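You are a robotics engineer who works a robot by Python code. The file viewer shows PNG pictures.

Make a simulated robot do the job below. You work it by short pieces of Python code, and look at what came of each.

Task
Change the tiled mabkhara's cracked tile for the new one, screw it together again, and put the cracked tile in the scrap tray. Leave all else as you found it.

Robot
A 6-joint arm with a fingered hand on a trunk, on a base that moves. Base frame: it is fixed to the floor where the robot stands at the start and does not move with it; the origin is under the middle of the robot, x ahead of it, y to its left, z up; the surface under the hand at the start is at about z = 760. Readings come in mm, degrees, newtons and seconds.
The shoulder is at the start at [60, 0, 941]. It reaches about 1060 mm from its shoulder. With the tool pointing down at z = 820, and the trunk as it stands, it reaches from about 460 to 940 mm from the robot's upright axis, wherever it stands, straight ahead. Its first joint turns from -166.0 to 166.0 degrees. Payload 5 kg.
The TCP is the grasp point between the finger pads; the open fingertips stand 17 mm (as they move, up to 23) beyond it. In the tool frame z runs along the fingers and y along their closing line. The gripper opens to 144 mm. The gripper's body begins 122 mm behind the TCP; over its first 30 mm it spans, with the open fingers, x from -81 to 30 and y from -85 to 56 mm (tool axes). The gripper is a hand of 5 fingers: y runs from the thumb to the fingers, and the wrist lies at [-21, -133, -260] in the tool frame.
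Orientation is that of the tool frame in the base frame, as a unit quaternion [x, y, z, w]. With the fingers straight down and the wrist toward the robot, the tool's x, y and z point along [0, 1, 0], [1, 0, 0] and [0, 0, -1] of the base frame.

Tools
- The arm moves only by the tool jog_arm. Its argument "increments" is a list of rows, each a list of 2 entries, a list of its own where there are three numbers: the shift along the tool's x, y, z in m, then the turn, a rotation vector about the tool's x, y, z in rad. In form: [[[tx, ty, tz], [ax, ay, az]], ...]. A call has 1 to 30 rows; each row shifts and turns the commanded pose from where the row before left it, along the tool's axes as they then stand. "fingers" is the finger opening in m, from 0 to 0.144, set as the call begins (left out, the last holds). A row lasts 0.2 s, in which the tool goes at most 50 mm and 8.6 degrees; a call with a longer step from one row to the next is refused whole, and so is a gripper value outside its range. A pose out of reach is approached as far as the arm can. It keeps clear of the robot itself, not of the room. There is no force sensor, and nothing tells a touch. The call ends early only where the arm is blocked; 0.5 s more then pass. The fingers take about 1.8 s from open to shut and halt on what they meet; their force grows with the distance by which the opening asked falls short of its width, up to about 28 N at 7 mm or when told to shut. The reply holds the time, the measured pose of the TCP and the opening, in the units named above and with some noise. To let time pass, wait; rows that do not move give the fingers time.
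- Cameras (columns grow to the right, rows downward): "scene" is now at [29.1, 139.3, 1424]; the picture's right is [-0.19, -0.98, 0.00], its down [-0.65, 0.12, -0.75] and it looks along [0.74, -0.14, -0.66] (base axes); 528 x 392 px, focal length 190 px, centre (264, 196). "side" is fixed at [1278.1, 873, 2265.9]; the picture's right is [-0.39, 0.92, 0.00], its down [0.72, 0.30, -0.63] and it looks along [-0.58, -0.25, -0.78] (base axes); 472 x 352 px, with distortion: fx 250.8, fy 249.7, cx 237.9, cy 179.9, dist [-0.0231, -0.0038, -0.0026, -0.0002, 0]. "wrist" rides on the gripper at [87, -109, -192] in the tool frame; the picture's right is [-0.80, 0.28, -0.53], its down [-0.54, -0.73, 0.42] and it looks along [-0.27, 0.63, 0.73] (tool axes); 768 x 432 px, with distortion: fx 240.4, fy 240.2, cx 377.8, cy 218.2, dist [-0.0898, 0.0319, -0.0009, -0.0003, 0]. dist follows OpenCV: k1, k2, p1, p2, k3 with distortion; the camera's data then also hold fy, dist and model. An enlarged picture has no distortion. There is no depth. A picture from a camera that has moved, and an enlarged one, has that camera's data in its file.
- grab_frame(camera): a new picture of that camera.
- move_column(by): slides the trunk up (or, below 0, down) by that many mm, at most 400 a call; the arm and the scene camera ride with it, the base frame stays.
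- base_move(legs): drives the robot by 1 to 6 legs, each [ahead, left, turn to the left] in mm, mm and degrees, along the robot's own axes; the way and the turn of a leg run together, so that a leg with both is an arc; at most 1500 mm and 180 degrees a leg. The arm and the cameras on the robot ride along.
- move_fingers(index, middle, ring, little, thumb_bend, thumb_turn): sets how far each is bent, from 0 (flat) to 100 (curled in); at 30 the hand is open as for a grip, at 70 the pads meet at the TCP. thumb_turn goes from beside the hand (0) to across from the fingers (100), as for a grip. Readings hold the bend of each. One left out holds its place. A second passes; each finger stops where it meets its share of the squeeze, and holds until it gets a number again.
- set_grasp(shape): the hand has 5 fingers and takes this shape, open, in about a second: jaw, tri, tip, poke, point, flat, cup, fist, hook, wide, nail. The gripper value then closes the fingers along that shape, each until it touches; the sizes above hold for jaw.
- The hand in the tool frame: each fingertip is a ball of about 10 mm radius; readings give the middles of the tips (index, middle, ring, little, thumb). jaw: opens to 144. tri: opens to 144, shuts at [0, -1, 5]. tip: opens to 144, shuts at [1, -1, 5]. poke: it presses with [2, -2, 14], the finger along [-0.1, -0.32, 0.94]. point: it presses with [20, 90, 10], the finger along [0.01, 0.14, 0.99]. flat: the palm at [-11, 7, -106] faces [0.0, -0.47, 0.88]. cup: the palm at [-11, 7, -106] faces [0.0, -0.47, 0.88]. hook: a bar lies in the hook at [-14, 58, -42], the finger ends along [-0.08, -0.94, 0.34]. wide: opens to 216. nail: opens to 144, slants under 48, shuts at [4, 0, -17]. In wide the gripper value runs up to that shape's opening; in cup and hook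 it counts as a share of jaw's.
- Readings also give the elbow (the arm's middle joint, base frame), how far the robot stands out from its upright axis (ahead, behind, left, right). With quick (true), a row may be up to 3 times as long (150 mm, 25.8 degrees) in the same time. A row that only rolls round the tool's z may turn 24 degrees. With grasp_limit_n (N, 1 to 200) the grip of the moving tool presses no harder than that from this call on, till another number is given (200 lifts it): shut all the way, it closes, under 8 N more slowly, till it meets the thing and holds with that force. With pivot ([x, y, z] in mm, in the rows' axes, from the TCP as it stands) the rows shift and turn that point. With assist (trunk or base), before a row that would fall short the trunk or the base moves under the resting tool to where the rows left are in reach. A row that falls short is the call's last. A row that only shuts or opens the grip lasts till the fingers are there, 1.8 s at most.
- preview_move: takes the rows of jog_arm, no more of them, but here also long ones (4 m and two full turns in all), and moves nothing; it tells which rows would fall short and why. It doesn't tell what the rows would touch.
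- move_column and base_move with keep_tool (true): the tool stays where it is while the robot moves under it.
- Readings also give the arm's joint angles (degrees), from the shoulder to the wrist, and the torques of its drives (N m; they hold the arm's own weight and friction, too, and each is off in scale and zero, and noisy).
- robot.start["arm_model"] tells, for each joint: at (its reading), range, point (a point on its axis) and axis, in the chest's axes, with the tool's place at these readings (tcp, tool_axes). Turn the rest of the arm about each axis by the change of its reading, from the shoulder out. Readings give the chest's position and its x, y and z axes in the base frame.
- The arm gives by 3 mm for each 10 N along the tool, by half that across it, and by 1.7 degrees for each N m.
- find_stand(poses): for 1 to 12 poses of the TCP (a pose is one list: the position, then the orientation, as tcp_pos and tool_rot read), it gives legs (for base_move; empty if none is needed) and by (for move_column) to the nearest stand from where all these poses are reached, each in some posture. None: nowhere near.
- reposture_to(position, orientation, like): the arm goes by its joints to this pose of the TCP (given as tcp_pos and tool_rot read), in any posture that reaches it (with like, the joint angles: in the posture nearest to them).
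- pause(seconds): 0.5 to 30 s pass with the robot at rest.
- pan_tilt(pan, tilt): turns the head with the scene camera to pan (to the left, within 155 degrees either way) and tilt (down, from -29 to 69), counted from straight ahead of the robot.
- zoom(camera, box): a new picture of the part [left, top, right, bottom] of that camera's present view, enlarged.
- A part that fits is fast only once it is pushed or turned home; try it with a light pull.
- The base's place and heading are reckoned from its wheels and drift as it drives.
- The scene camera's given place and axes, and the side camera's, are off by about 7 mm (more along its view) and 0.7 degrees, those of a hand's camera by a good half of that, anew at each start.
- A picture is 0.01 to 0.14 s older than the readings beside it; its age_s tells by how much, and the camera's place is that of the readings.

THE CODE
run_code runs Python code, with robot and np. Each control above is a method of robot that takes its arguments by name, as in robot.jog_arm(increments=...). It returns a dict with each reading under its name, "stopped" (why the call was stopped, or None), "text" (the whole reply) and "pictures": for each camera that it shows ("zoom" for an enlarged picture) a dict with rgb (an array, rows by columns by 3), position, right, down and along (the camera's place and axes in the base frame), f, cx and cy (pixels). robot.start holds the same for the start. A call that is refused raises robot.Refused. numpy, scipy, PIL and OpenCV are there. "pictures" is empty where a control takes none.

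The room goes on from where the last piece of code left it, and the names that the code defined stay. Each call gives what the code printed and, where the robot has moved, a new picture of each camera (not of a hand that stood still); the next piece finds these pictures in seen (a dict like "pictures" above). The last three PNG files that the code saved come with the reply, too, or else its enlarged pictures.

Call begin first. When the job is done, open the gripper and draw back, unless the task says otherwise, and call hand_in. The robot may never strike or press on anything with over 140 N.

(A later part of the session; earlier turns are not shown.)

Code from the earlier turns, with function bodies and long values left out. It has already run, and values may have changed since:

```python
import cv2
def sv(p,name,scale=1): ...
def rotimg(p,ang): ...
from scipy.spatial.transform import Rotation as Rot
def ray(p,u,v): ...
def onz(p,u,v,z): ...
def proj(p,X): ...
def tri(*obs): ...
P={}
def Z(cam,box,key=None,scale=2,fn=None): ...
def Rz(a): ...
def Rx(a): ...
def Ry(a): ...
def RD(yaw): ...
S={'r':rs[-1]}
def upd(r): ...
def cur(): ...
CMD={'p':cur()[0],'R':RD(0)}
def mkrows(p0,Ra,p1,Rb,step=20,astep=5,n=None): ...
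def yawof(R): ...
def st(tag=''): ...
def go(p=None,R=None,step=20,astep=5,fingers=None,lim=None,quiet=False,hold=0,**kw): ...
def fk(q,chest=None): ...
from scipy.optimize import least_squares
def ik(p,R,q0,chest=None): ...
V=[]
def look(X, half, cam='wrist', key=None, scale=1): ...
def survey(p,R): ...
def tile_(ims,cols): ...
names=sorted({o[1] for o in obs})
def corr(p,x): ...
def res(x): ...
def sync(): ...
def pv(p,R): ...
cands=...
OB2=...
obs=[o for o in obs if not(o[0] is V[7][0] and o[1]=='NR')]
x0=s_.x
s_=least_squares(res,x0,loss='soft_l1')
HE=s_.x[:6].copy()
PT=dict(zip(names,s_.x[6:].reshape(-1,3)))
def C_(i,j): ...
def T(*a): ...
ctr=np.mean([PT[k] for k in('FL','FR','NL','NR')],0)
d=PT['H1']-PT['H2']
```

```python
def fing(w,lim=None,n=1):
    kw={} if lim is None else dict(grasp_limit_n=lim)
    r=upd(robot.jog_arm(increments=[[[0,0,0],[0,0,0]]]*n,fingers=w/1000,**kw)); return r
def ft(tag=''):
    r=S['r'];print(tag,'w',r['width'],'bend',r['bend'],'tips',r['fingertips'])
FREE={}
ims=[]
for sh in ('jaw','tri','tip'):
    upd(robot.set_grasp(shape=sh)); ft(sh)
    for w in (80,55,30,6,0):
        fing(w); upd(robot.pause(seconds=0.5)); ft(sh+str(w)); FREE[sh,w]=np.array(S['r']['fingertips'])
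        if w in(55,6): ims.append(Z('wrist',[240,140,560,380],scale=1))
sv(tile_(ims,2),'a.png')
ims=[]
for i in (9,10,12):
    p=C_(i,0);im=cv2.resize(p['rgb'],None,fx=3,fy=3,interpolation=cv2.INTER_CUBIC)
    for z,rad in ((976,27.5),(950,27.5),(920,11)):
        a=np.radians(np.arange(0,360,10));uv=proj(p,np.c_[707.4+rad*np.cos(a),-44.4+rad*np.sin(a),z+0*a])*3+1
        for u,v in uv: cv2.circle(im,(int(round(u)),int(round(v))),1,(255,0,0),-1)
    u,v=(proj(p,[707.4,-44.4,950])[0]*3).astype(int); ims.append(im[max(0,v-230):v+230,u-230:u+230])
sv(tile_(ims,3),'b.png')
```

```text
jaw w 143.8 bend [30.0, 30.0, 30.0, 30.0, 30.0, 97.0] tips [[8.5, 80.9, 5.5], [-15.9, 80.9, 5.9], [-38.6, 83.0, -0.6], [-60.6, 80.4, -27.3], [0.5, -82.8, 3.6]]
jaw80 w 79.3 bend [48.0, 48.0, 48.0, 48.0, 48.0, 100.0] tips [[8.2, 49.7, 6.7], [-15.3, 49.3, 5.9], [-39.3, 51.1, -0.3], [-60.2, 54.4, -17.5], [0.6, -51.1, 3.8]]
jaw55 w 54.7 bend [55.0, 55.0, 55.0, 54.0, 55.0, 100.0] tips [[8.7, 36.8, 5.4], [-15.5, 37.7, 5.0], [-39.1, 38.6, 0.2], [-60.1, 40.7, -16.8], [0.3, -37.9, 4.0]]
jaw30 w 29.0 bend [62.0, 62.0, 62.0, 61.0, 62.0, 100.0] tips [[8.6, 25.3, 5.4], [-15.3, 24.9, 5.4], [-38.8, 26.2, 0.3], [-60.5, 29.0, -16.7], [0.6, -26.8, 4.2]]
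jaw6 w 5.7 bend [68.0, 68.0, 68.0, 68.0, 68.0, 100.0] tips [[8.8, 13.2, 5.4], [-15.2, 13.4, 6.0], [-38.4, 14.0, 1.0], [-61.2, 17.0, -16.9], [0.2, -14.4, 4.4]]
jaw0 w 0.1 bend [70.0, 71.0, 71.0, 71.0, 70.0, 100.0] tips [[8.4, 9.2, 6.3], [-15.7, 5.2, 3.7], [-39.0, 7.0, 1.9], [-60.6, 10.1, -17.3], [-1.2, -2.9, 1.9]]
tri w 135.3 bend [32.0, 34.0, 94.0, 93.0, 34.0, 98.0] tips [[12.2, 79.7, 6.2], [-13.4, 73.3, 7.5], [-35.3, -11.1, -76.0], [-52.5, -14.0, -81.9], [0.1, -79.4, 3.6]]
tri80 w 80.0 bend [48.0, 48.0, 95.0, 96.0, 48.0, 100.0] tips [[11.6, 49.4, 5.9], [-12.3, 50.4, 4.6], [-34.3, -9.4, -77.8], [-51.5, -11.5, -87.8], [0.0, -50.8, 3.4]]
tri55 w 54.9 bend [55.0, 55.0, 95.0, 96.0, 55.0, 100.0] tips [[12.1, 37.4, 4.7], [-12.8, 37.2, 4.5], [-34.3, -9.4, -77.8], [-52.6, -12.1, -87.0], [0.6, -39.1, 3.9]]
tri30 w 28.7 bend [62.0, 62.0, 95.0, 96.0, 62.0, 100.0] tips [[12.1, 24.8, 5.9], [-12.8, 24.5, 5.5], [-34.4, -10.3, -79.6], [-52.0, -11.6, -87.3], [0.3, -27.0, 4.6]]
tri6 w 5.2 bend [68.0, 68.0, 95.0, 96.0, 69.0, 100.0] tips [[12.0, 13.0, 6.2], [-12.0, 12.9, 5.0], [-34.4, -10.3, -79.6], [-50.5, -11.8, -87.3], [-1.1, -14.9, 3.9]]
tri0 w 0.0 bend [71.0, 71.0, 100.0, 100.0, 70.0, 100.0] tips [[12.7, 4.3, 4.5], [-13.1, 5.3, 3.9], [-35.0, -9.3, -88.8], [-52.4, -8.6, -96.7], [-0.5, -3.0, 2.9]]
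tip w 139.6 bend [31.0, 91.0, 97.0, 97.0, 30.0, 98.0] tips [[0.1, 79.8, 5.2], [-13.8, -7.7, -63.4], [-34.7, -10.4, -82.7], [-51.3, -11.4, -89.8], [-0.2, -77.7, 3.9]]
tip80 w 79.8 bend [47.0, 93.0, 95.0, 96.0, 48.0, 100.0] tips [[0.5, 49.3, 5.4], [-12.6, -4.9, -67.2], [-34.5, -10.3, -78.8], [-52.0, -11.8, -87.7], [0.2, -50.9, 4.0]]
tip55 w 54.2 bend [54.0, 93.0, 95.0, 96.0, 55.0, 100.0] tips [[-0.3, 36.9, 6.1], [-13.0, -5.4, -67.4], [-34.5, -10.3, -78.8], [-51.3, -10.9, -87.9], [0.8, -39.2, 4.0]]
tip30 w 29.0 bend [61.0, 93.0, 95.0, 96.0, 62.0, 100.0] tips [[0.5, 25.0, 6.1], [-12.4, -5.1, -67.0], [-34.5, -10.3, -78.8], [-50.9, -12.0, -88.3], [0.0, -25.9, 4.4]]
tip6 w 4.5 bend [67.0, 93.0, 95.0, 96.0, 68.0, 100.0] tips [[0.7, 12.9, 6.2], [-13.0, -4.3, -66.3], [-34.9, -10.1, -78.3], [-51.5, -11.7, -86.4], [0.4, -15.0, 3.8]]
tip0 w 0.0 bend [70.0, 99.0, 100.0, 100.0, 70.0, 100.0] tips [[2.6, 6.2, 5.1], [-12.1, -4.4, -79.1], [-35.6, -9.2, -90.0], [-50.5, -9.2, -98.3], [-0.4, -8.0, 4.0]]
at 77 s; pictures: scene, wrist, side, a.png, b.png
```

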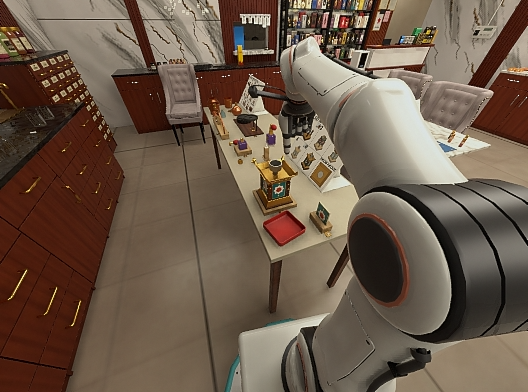

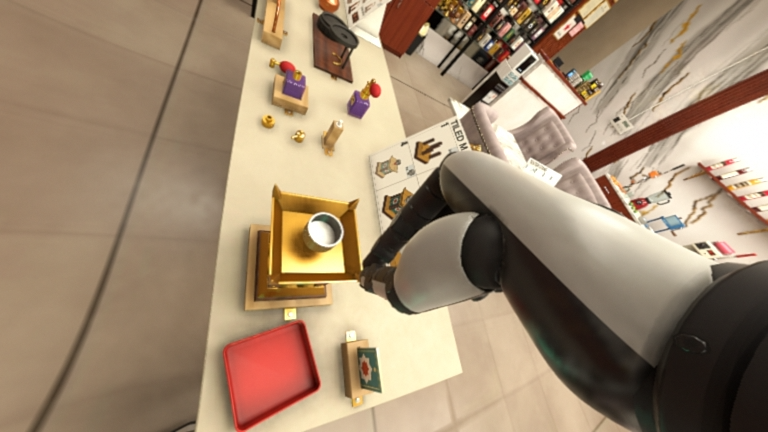

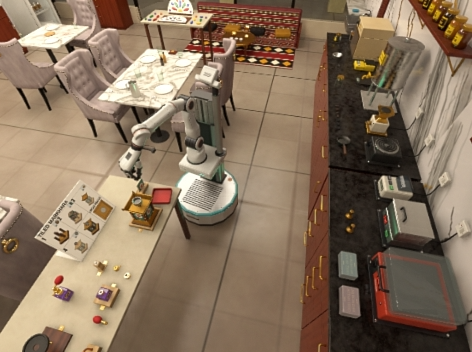

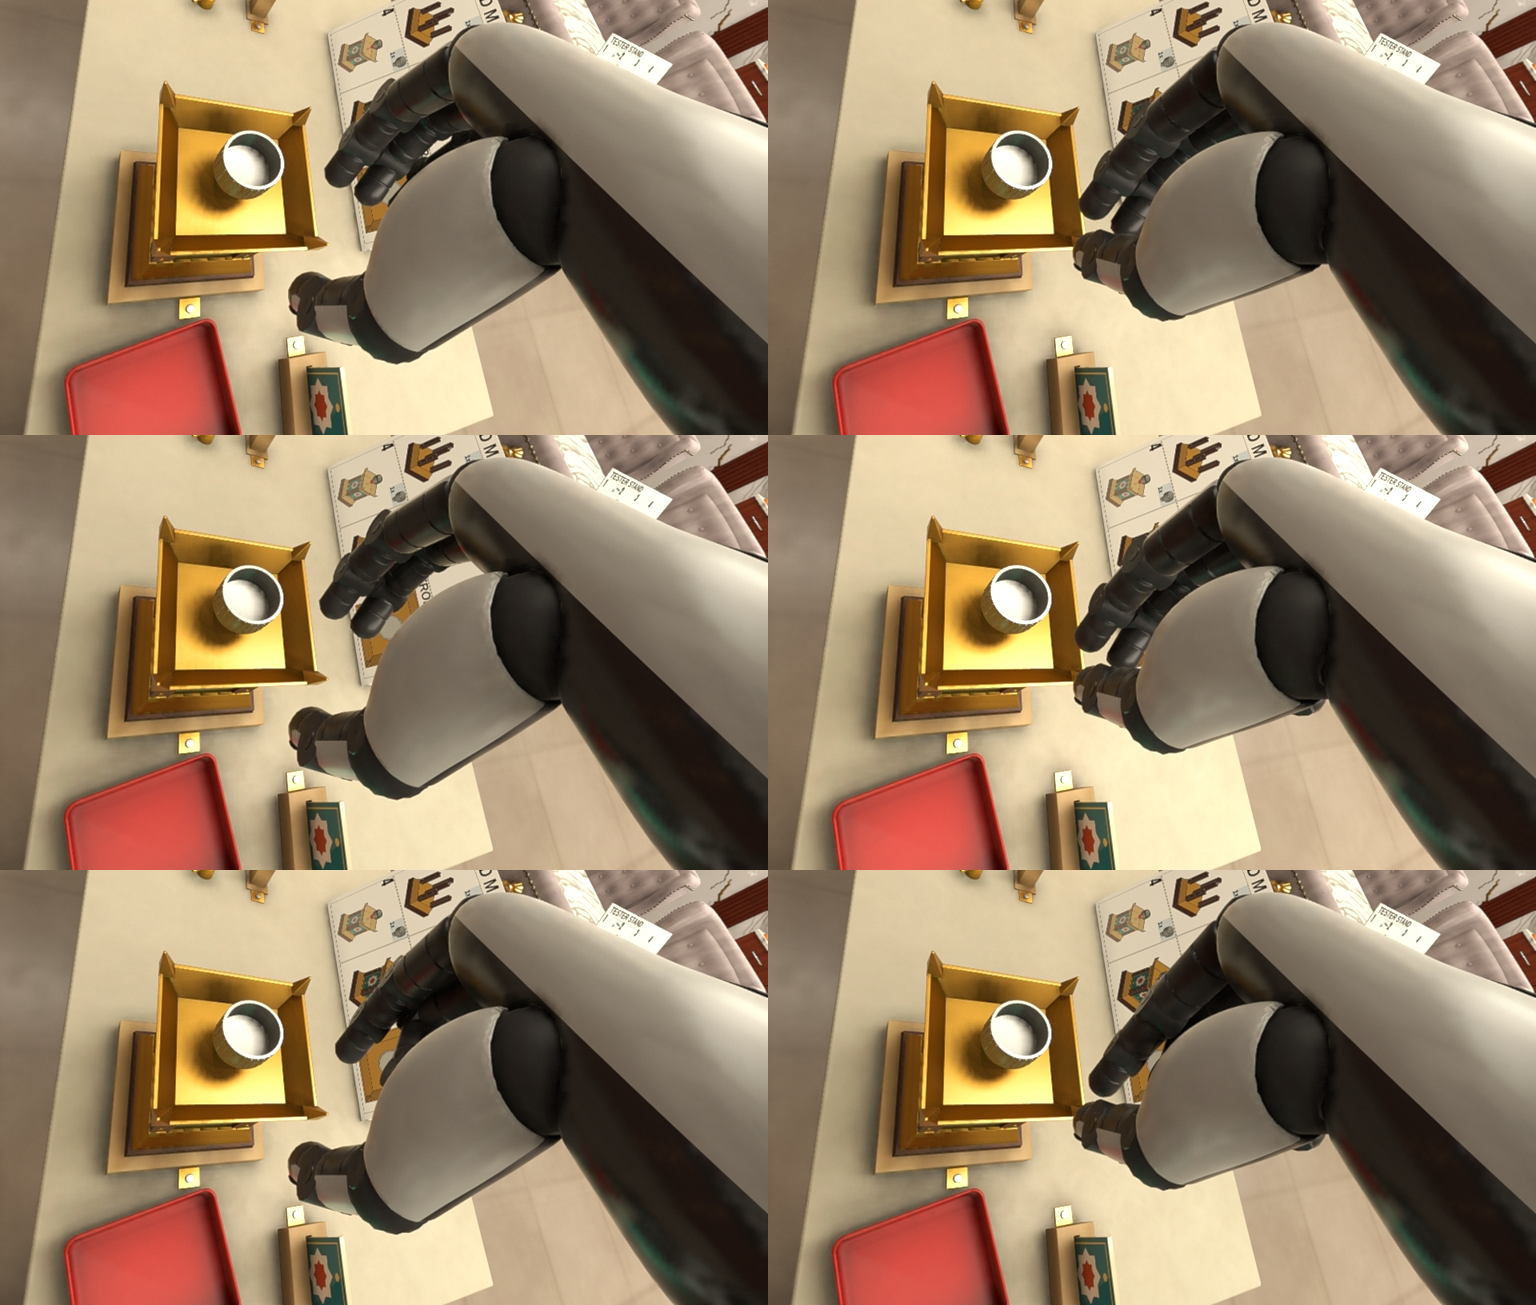

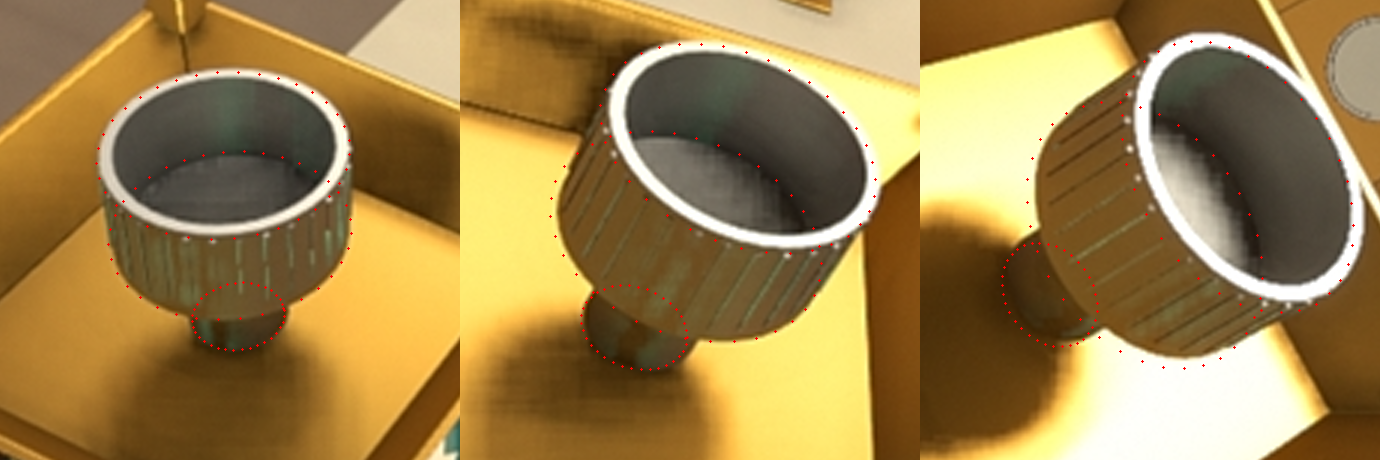

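```python
CX,CY=707.4,-44.4
upd(robot.set_grasp(shape='tri')); fing(76)
go([CX,CY,1050],RD(-55))
go([CX,CY,995],step=10)
go([CX,CY,967],step=6)
upd(robot.pause(seconds=0.5)); st(); ft()
def W(key='w',box=(280,200,470,345),scale=1):
    q=Z('wrist',box,key,scale); q=corr(q,HE); q['tcp'],q['R']=cur(); q['tips']=np.array(S['r']['fingertips']); 
    if key: P[key]=q
    return q
def SD(key='s',box=(118,180,172,226),scale=2): return Z('side',box,key,scale)
W();SD();Z('scene',[250,140,305,195],'c',2)
```

```text
t 81.6 p [ 708.2  -44.1 1050.9] yaw -55.0 dP [0.8 0.3 0.9] dR [ 0.03 -0.11  0.02] w 75.8 tq [-0.19, -26.77, -0.19, -16.59, -2.26, -1.6, 0.11] stop None
 t 83.3 p [709.6 -44.4 995.2] yaw -54.8 dP [2.2 0.  0.2] dR [ 0.03 -0.11  0.17] w 75.8 tq [0.83, -27.36, -0.26, -16.87, -2.21, -1.37, 0.06] stop None
 t 84.8 p [708.8 -43.6 966.9] yaw -54.8 dP [ 1.4  0.8 -0.1] dR [ 0.03 -0.11  0.17] w 75.8 tq [0.24, -27.74, -0.41, -16.79, -2.35, -1.48, 0.11] stop None
 t 85.3 p [708.7 -43.9 966.8] yaw -54.8 dP [ 1.3  0.5 -0.2] dR [ 0.03 -0.11  0.17] w 75.8 tq [0.14, -27.92, -0.4, -16.76, -2.16, -1.34, 0.12] stop None
 w 75.8 bend [49.0, 49.0, 95.0, 96.0, 49.0, 100.0] tips [[12.3, 47.6, 6.1], [-11.7, 48.0, 6.2], [-34.8, -9.5, -78.5], [-53.1, -11.1, -87.4], [-0.2, -50.0, 4.1]]
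at 85 s; pictures: scene, wrist, side, w.png, s.png, c.png
```

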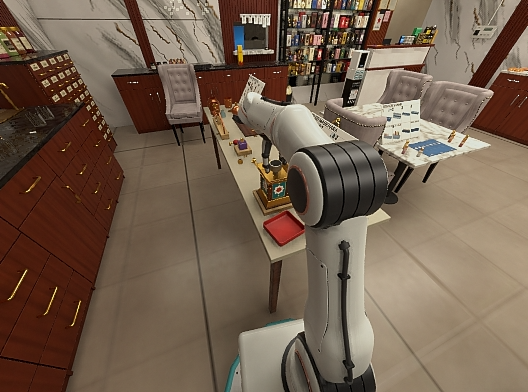

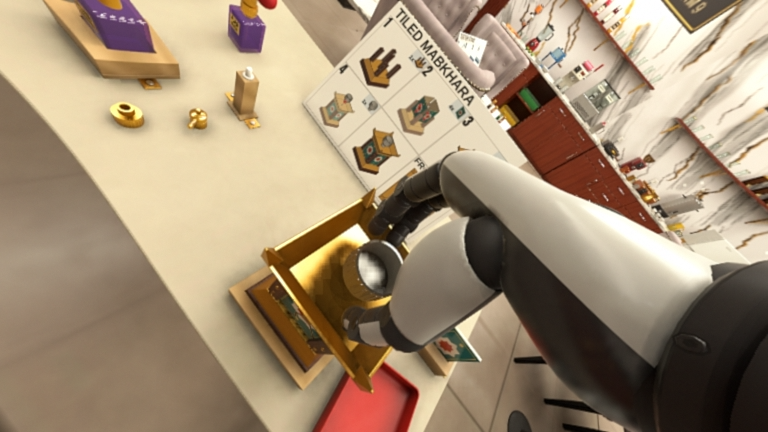

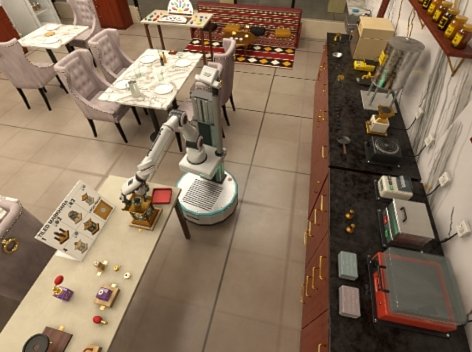

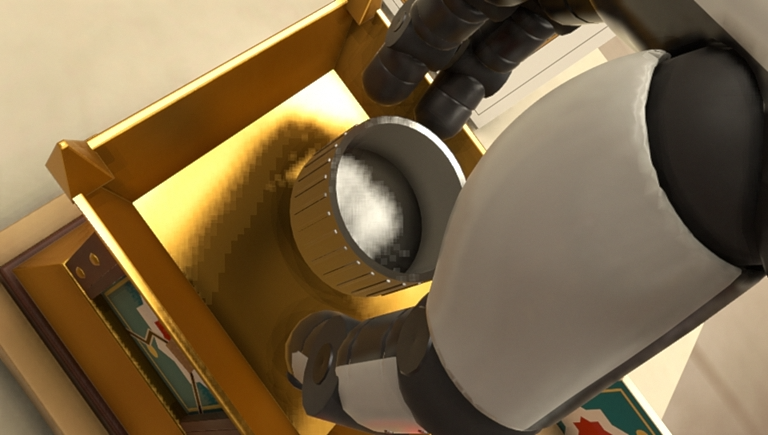

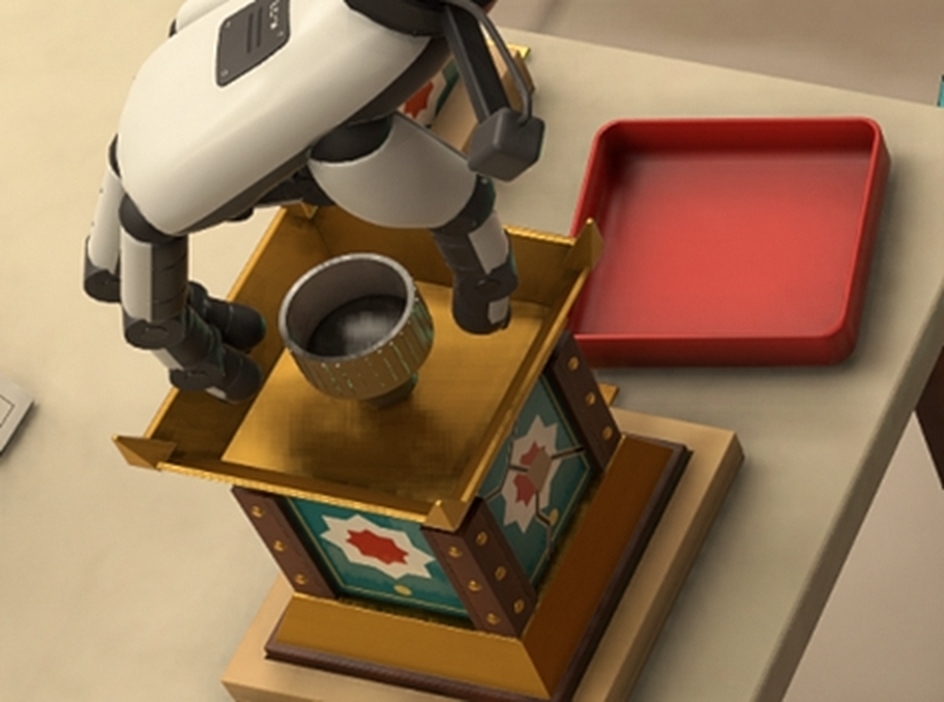

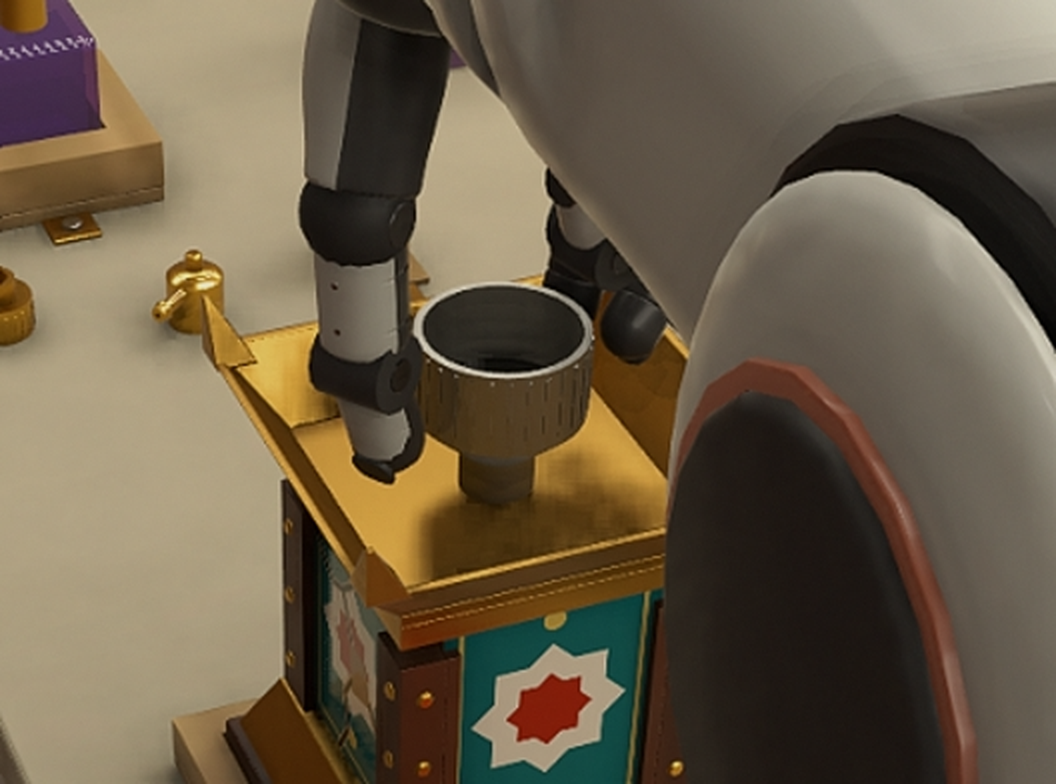

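```python
def circ(c,rad,n=36,R=np.eye(3)):
    a=np.linspace(0,2*np.pi,n,endpoint=False);return np.array(c)+np.c_[rad*np.cos(a),rad*np.sin(a),0*a]@R.T
def ov(p,pts=(),lines=(),k=2,col=(255,0,0),tips=False):
    im=cv2.resize(p['rgb'],None,fx=k,fy=k,interpolation=cv2.INTER_CUBIC)
    f=lambda X:(proj(p,X)+.5)*k-.5
    for X in pts:
        for u,v in f(X): cv2.circle(im,(int(u*16),int(v*16)),20,col,-1,cv2.LINE_AA,4)
    for L in lines: cv2.polylines(im,[(f(L)*16).astype(np.int32)],False,col,1,cv2.LINE_AA,4)
    if tips:
        for t in p['tips'][[0,1,4]]:
            X=p['tcp']+p['R']@t;d=X-p['position'];d/=np.linalg.norm(d);a=np.cross(d,[0,0,1]);a/=np.linalg.norm(a)
            for u,v in f(circ(X,10,24,np.c_[a,np.cross(d,a),d])): cv2.circle(im,(int(u*16),int(v*16)),20,(0,255,0),-1,cv2.LINE_AA,4)
    return im
sv(ov(P['w'],[circ([CX,CY,976],27),circ([CX,CY,951],27)],tips=True),'a.png')
P['s_init']=P['s']
CMD['p']=CMD['p']+[1.0,0.4,0]   # book the steady offset
go([CX,CY,967])
fing(0,lim=200); upd(robot.pause(seconds=0.5)); st(); ft()
W();sv(ov(P['w'],[circ([CX,CY,976],27),circ([CX,CY,951],27)],tips=True),'w.png');P['cup_grip0']=P['w']
```

```text
t 85.8 p [707.1 -44.4 968.1] yaw -54.8 dP [-0.3  0.   1.1] dR [ 0.03 -0.11  0.17] w 75.8 tq [0.48, -27.17, -0.42, -16.53, -2.1, -1.38, 0.14] stop None
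 t 88.2 p [707.4 -44.7 967.7] yaw -54.8 dP [ 0.  -0.3  0.7] dR [0.   0.   0.17] w 41.8 tq [-1.01, -28.54, -0.37, -16.35, -1.81, -1.33, 0.16] stop None
 w 41.8 bend [59.0, 58.0, 100.0, 100.0, 57.0, 100.0] tips [[14.2, 30.2, 6.0], [-12.9, 31.1, 5.6], [-36.2, -8.8, -91.6], [-52.5, -8.6, -98.3], [0.5, -34.6, 3.9]]
at 88 s; pictures: scene, wrist, side, a.png, w.png
```

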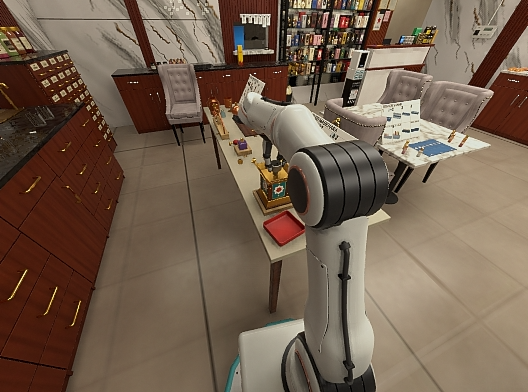

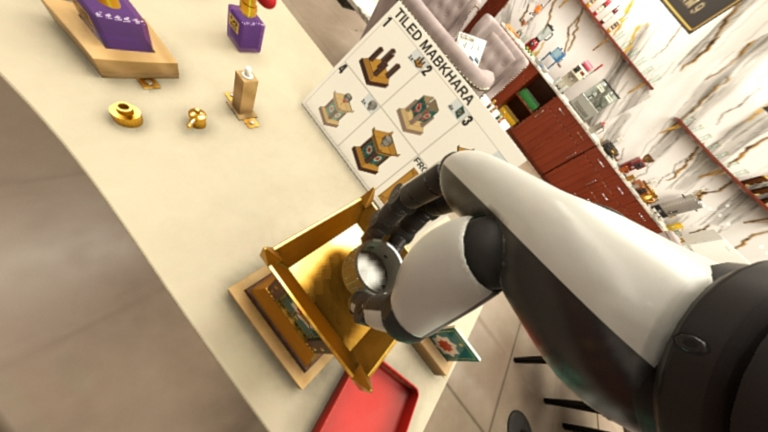

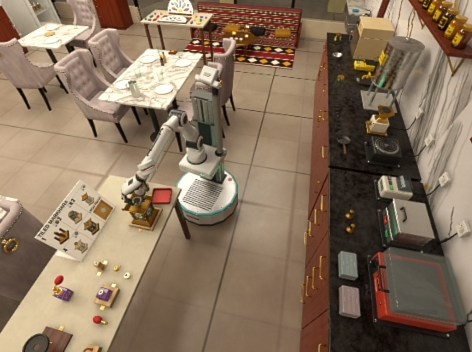

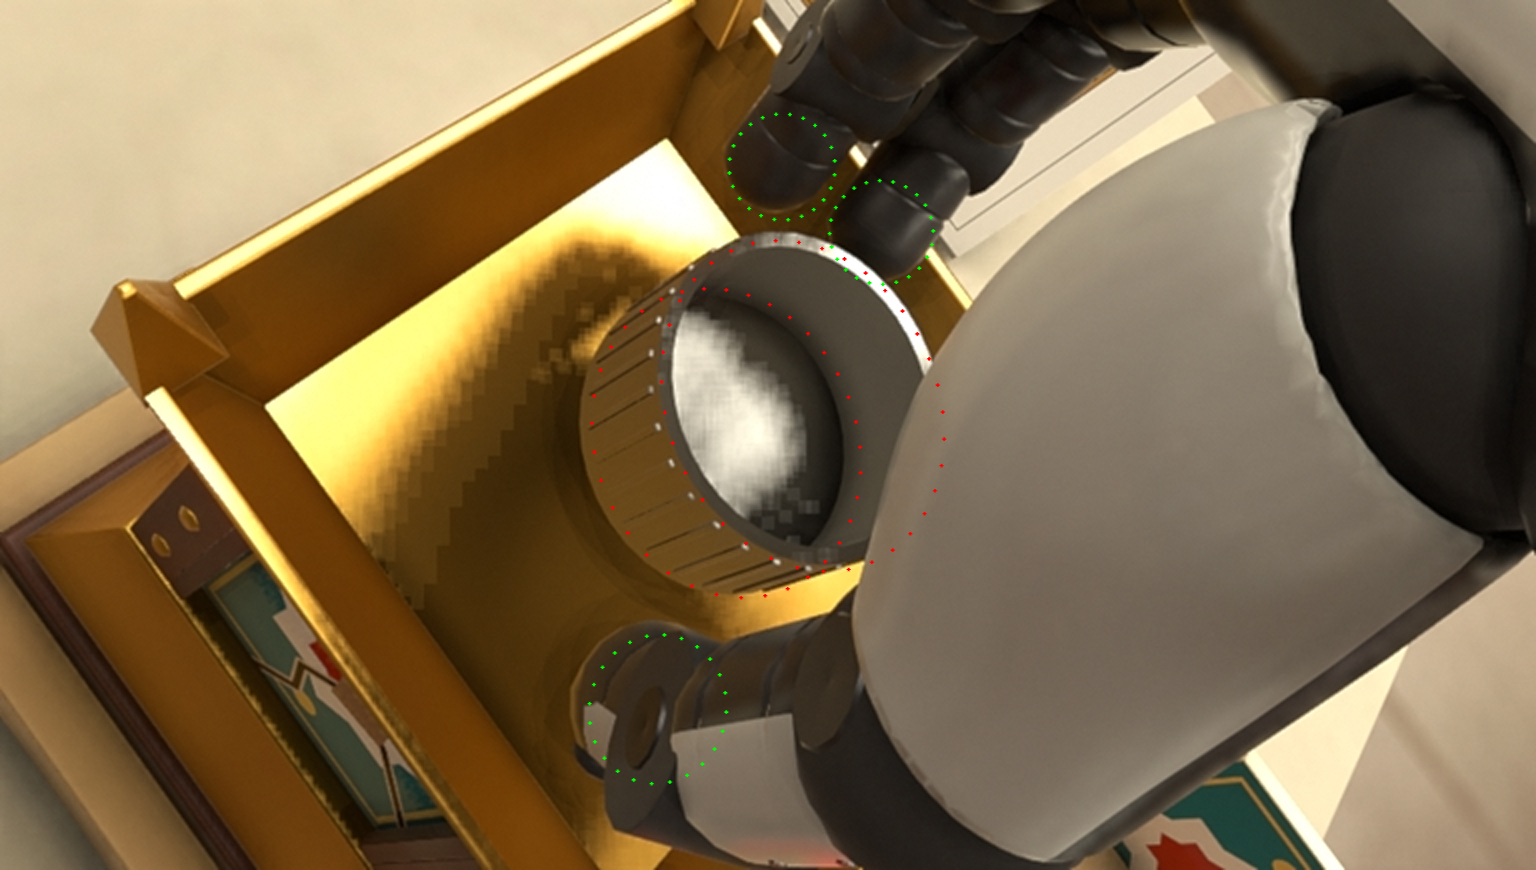

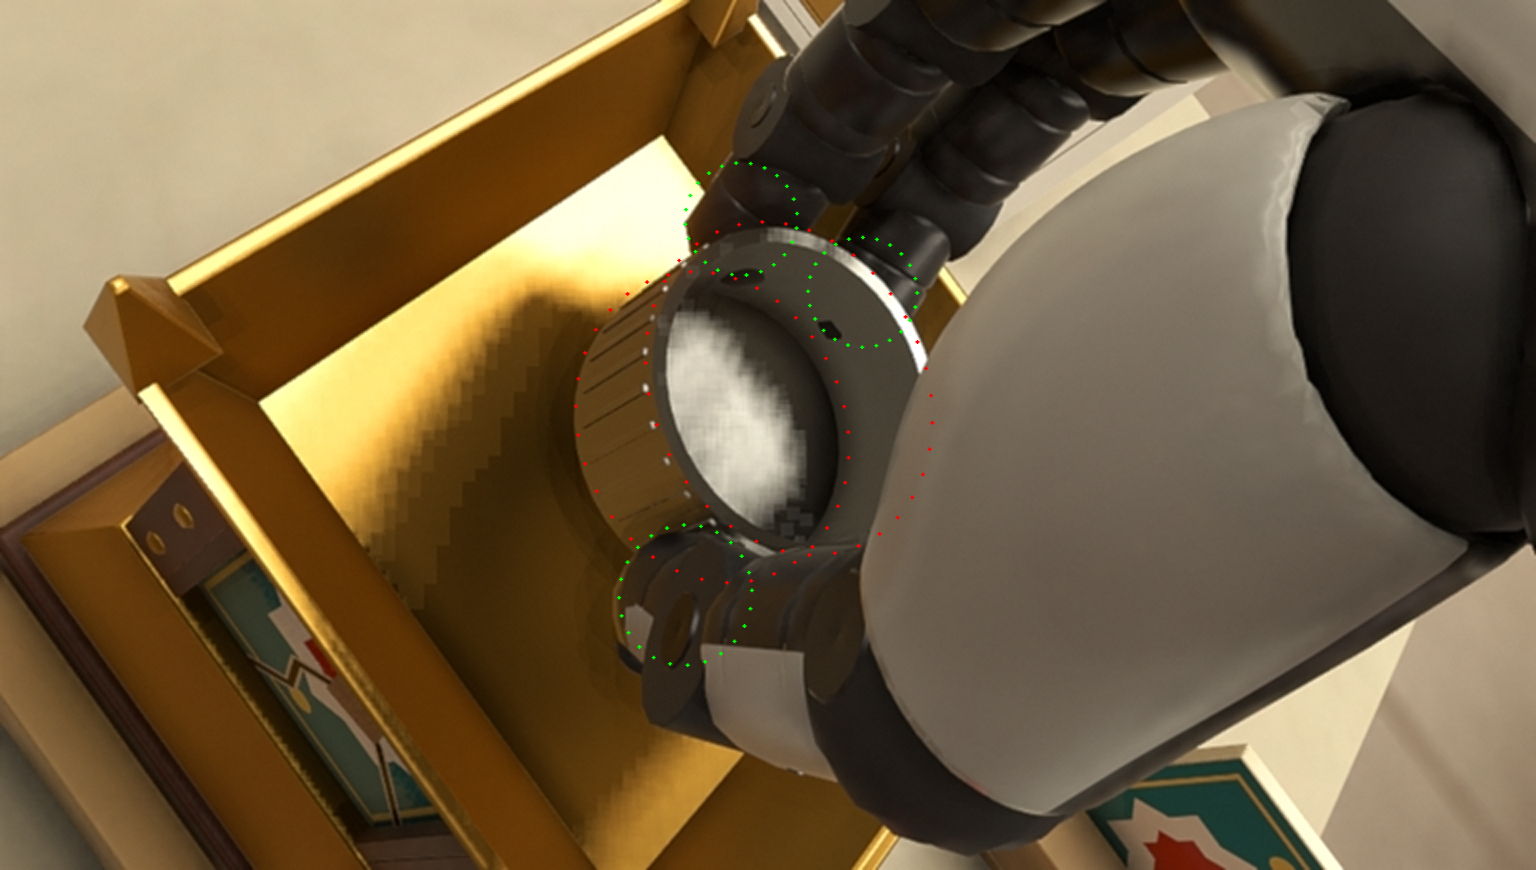

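```python
box=(325,225,415,315)
ims=[W(None,box)]; 
go(R=RD(-47.5),astep=2.5); ft(); ims.append(W(None,box))
go(R=RD(-40),astep=2.5); ft(); ims.append(W(None,box))
go(R=RD(-32.5),astep=2.5); ft(); ims.append(W(None,box))
sv(tile_(ims,2),'a.png'); SD()
```

```text
t 89.0 p [707.4 -44.8 967.7] yaw -47.7 dP [ 0.  -0.4  0.7] dR [-0.23  0.28 -0.15] w 41.8 tq [0.46, -26.59, -0.11, -16.21, -1.87, -1.18, 0.02] stop None
 w 41.8 bend [58.0, 58.0, 100.0, 100.0, 57.0, 100.0] tips [[14.2, 30.2, 6.0], [-12.9, 31.1, 5.6], [-34.5, -6.3, -92.7], [-51.8, -7.8, -100.0], [0.5, -34.6, 3.9]]
 t 90.0 p [708.5 -44.8 967.2] yaw -39.7 dP [ 1.1 -0.4  0.2] dR [-0.36 -0.04  0.31] w 41.3 tq [-0.56, -26.08, -0.3, -17.49, -1.41, -1.77, 0.19] stop None
 w 41.3 bend [59.0, 58.0, 100.0, 100.0, 57.0, 100.0] tips [[14.2, 30.2, 6.0], [-12.9, 31.1, 5.6], [-34.5, -6.3, -92.7], [-51.8, -7.8, -100.0], [0.5, -34.6, 3.9]]
 t 91.0 p [708.5 -45.1 967.2] yaw -32.3 dP [ 1.1 -0.7  0.2] dR [0.   0.   0.24] w 42.3 tq [-0.46, -26.15, -0.41, -17.33, -1.21, -1.97, 0.19] stop None
 w 42.3 bend [59.0, 59.0, 100.0, 100.0, 57.0, 100.0] tips [[11.5, 30.2, 6.1], [-12.9, 31.1, 5.6], [-34.5, -6.3, -92.7], [-51.8, -7.8, -100.0], [0.9, -34.7, 3.4]]
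at 91 s; pictures: scene, wrist, side, a.png, s.png
```

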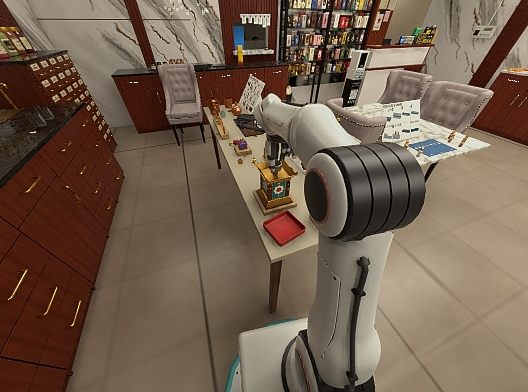

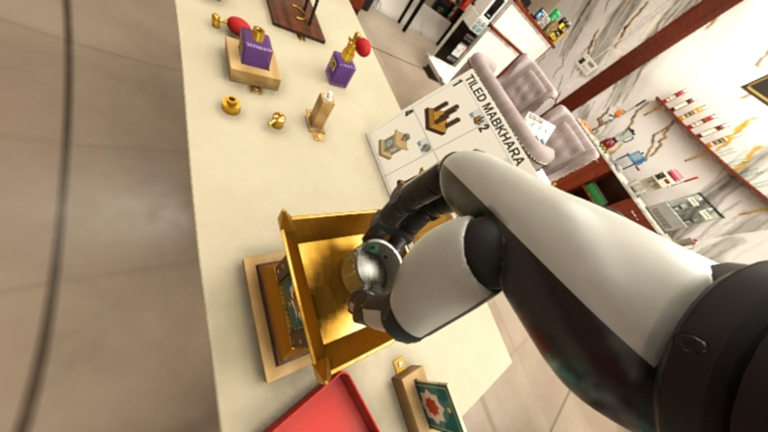

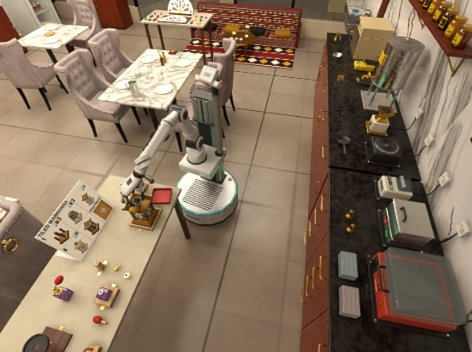

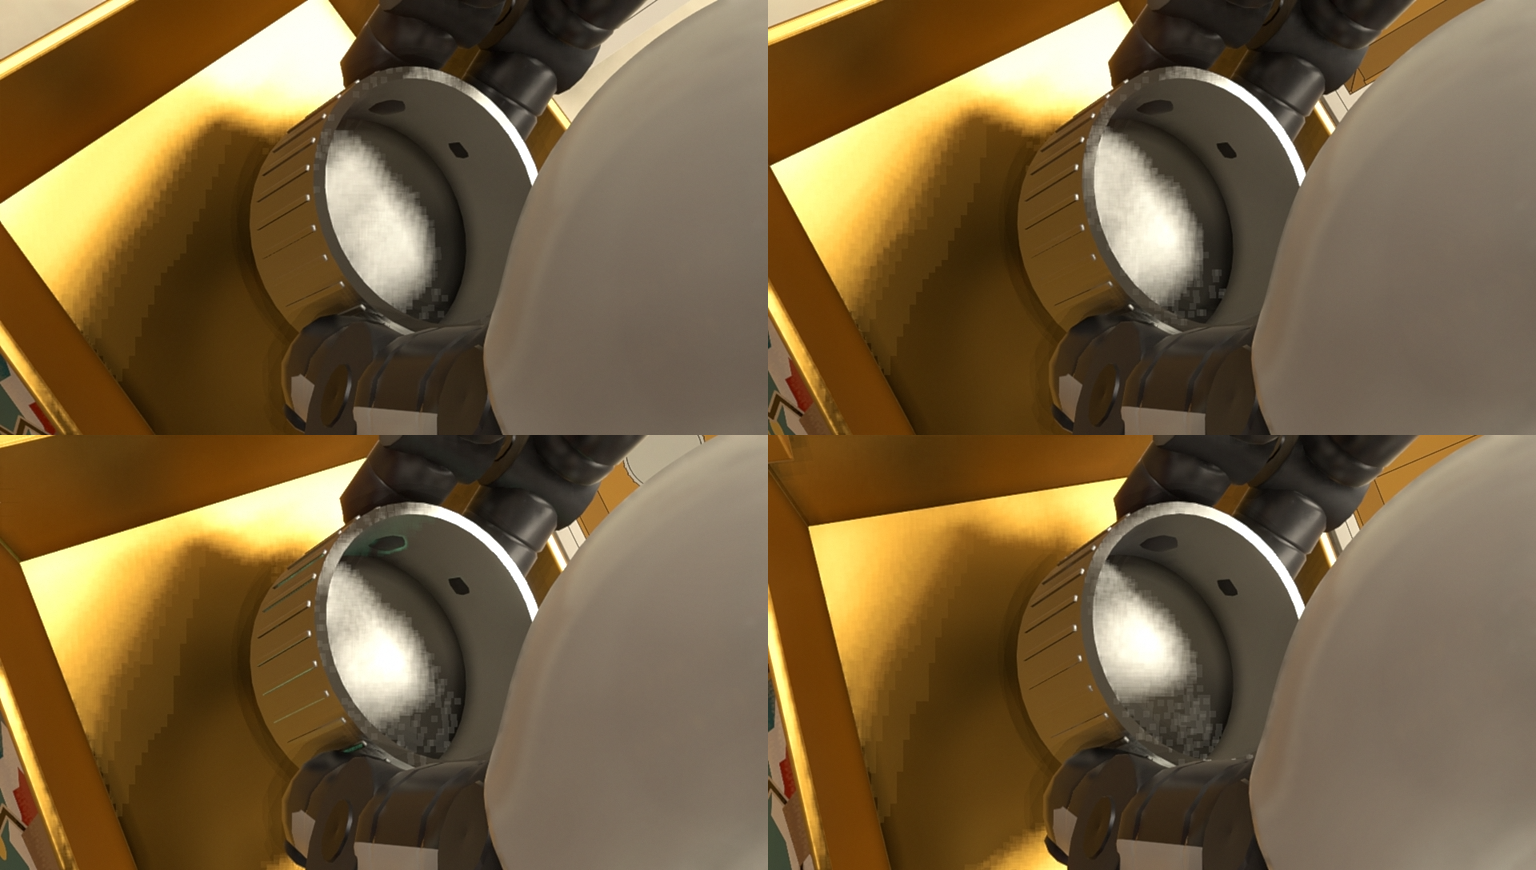

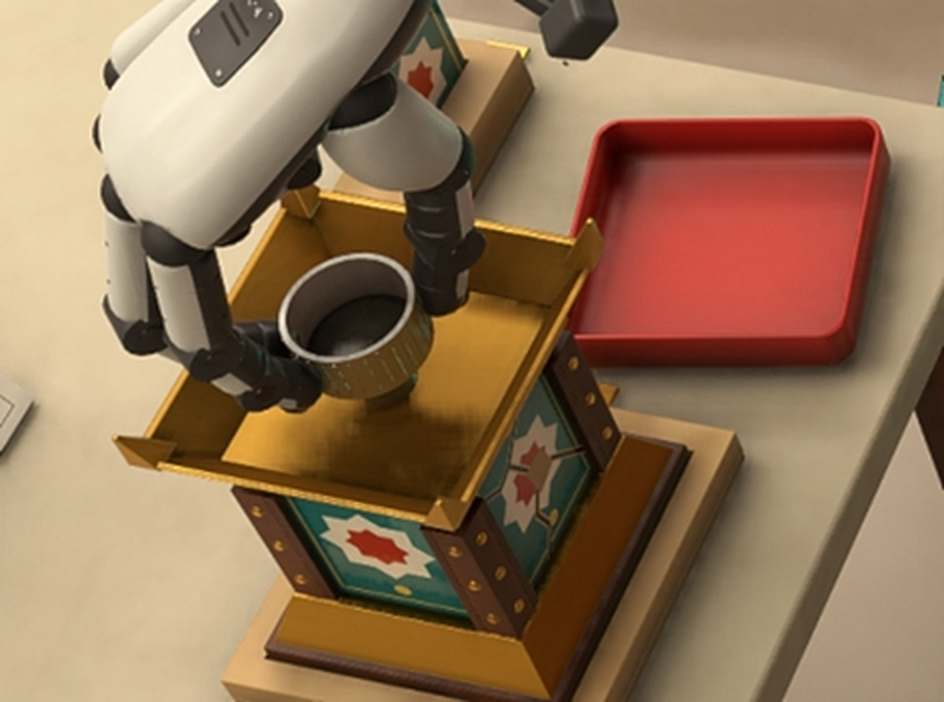

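```python
TURN=0
go([CX,CY,967.5],RD(55),astep=5); ft(); TURN+=110
a=W(None,box)
fing(72); go([CX,CY,967],RD(-55),astep=8); upd(robot.pause(seconds=0.5)); st()
b=W(None,box); 
def sideim():
    return Z('side',(132,191,156,211),None,1)
SI=[sideim()]
sv(tile_([ov(x,[circ([CX,CY,976],27),circ([CX,CY,951],27)],k=1) for x in (a,b)],2),'a.png'); SD()
```

```text
t 95.0 p [708.  -44.4 967.5] yaw 55.1 dP [0.6 0.  0. ] dR [-0.03 -0.11  0.09] w 42.1 tq [2.9, -30.77, -0.38, -15.91, 1.08, -0.13, -0.02] stop None
 w 42.1 bend [58.0, 59.0, 100.0, 100.0, 57.0, 100.0] tips [[11.5, 30.2, 6.1], [-12.9, 31.1, 5.6], [-34.5, -6.3, -92.7], [-51.8, -7.8, -100.0], [0.8, -34.0, 4.8]]
 t 99.8 p [708.  -45.4 967.8] yaw -55.1 dP [ 0.6 -1.   0.8] dR [-0.4  -0.25 -0.09] w 72.3 tq [-0.02, -27.23, -0.56, -16.96, -2.28, -1.36, 0.13] stop None
 t 100.3 p [707.8 -45.4 967.5] yaw -55.0 dP [ 0.4 -1.   0.5] dR [-0.62  0.05  0.02] w 72.3 tq [0.46, -27.22, -0.06, -16.48, -2.16, -1.21, 0.11] stop None
at 100 s; pictures: scene, wrist, side, a.png, s.png
```

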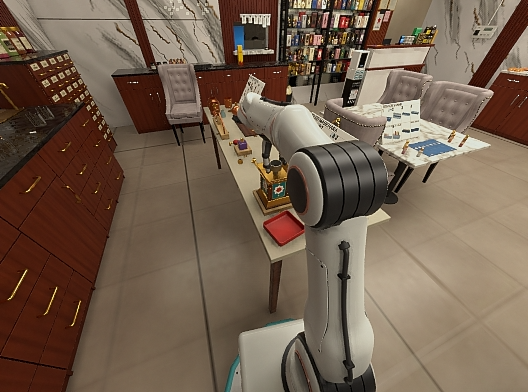

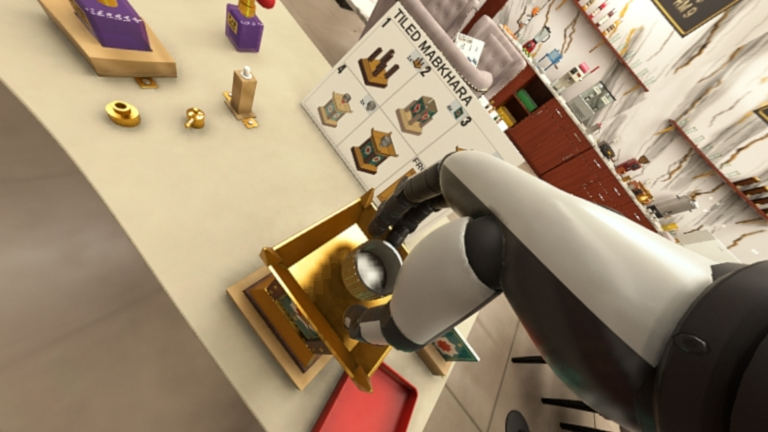

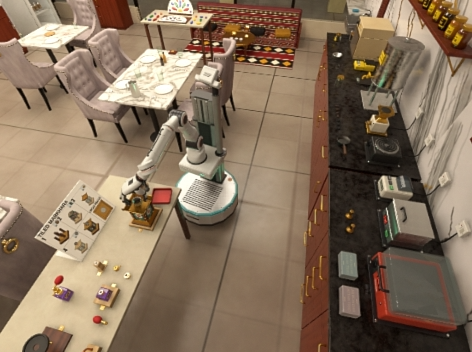

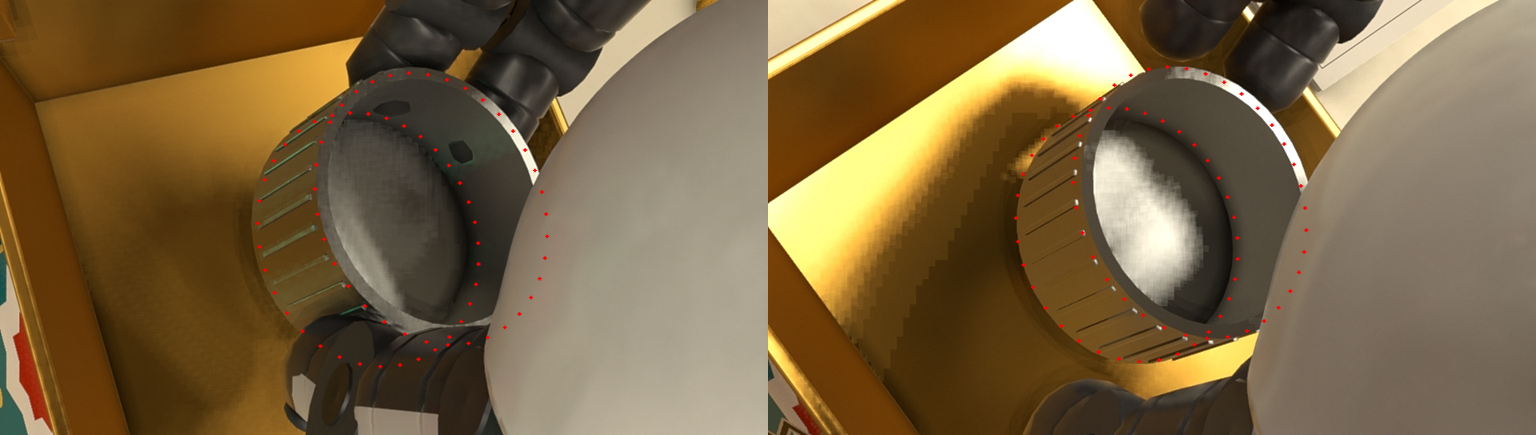

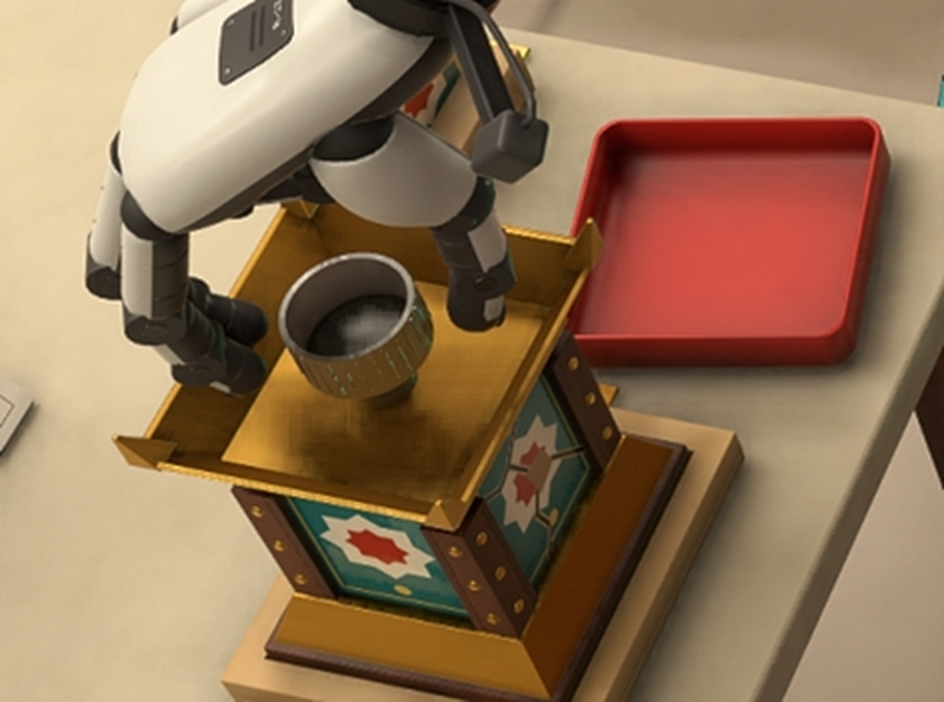

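```python
def gray(p): return cv2.GaussianBlur(cv2.cvtColor(p['rgb'],cv2.COLOR_RGB2GRAY).astype(np.float32),(0,0),1.0)
def match(a,b,rect,s=25):
    x0,y0,x1,y1=rect;A=gray(a)[y0:y1,x0:x1];B=gray(b)[y0-s:y1+s,x0-s:x1+s]
    m=cv2.matchTemplate(B,A,cv2.TM_CCOEFF_NORMED);_,mx,_,(i,j)=cv2.minMaxLoc(m)
    def sub(l,c,r): return 0.5*(l-r)/(l-2*c+r)
    di=sub(*m[j,i-1:i+2]) if 0<i<2*s else 0; dj=sub(*m[j-1:j+2,i]) if 0<j<2*s else 0
    return np.array([i+di-s,j+dj-s]),mx
dz_px=(proj(P['s_init'],[CX,CY,977])-proj(P['s_init'],[CX,CY,976]))[0];print(dz_px)
def cupz():
    q=SD(None); d,m=match(P['s_init'],q,(290,250,400,365)); return round(float(d@dz_px/(dz_px@dz_px)),2),d,round(m,2)
print(cupz())
def stroke_off(z):
    global TURN
    go([CX,CY,z],RD(-55),quiet=True); fing(0,lim=200)
    go([CX,CY,z+0.7],RD(55),astep=5,quiet=True); TURN+=110
    a=cupz()
    go([CX,CY,z+3.7],step=1.5); b=cupz(); print(TURN,'before pull',a,'pulled',b)
    return a,b
def back(z):
    go([CX,CY,z],quiet=True); fing(72); go([CX,CY,z],RD(-55),astep=8,quiet=True); c=cupz(); print('released',c); return c
z=967.5
for k in range(2):
    a,b=stroke_off(z)
    if b[0]-a[0]>1.2: print('free?');break
    c=back(z+0.7); z=967+c[0]
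SD();W()
```

```text
[-0.75 -1.37]
(0.39, array([-0.03, -0.68], dtype=float32), 0.98)
 t 107.8 p [707.8 -45.4 968. ] yaw 55.2 dP [ 0.4 -1.  -3.2] dR [-0.1  -0.33  0.2 ] w 42.6 tq [2.22, -33.03, -0.3, -18.32, 1.95, 0.47, 0.18] stop None
220 before pull (5.12, array([ 25.  , -22.79]), 0.02) pulled (4.99, array([ 24.06, -22.05], dtype=float32), 0.02)
released (0.78, array([-0.64, -1.03], dtype=float32), 0.98)
 t 120.7 p [708.5 -44.4 967.5] yaw 55.2 dP [ 1.1   0.   -3.98] dR [ 0.07 -0.14  0.2 ] w 42.0 tq [2.12, -33.36, -0.84, -17.02, 1.77, 1.07, 0.23] stop None
330 before pull (4.86, array([ 20.88, -20.07], dtype=float32), 0.03) pulled (4.96, array([ 20.28, -19.92], dtype=float32), 0.02)
released (1.18, array([-0.66, -1.75], dtype=float32), 0.97)
at 126 s; pictures: scene, wrist, side, s.png, w.png
```

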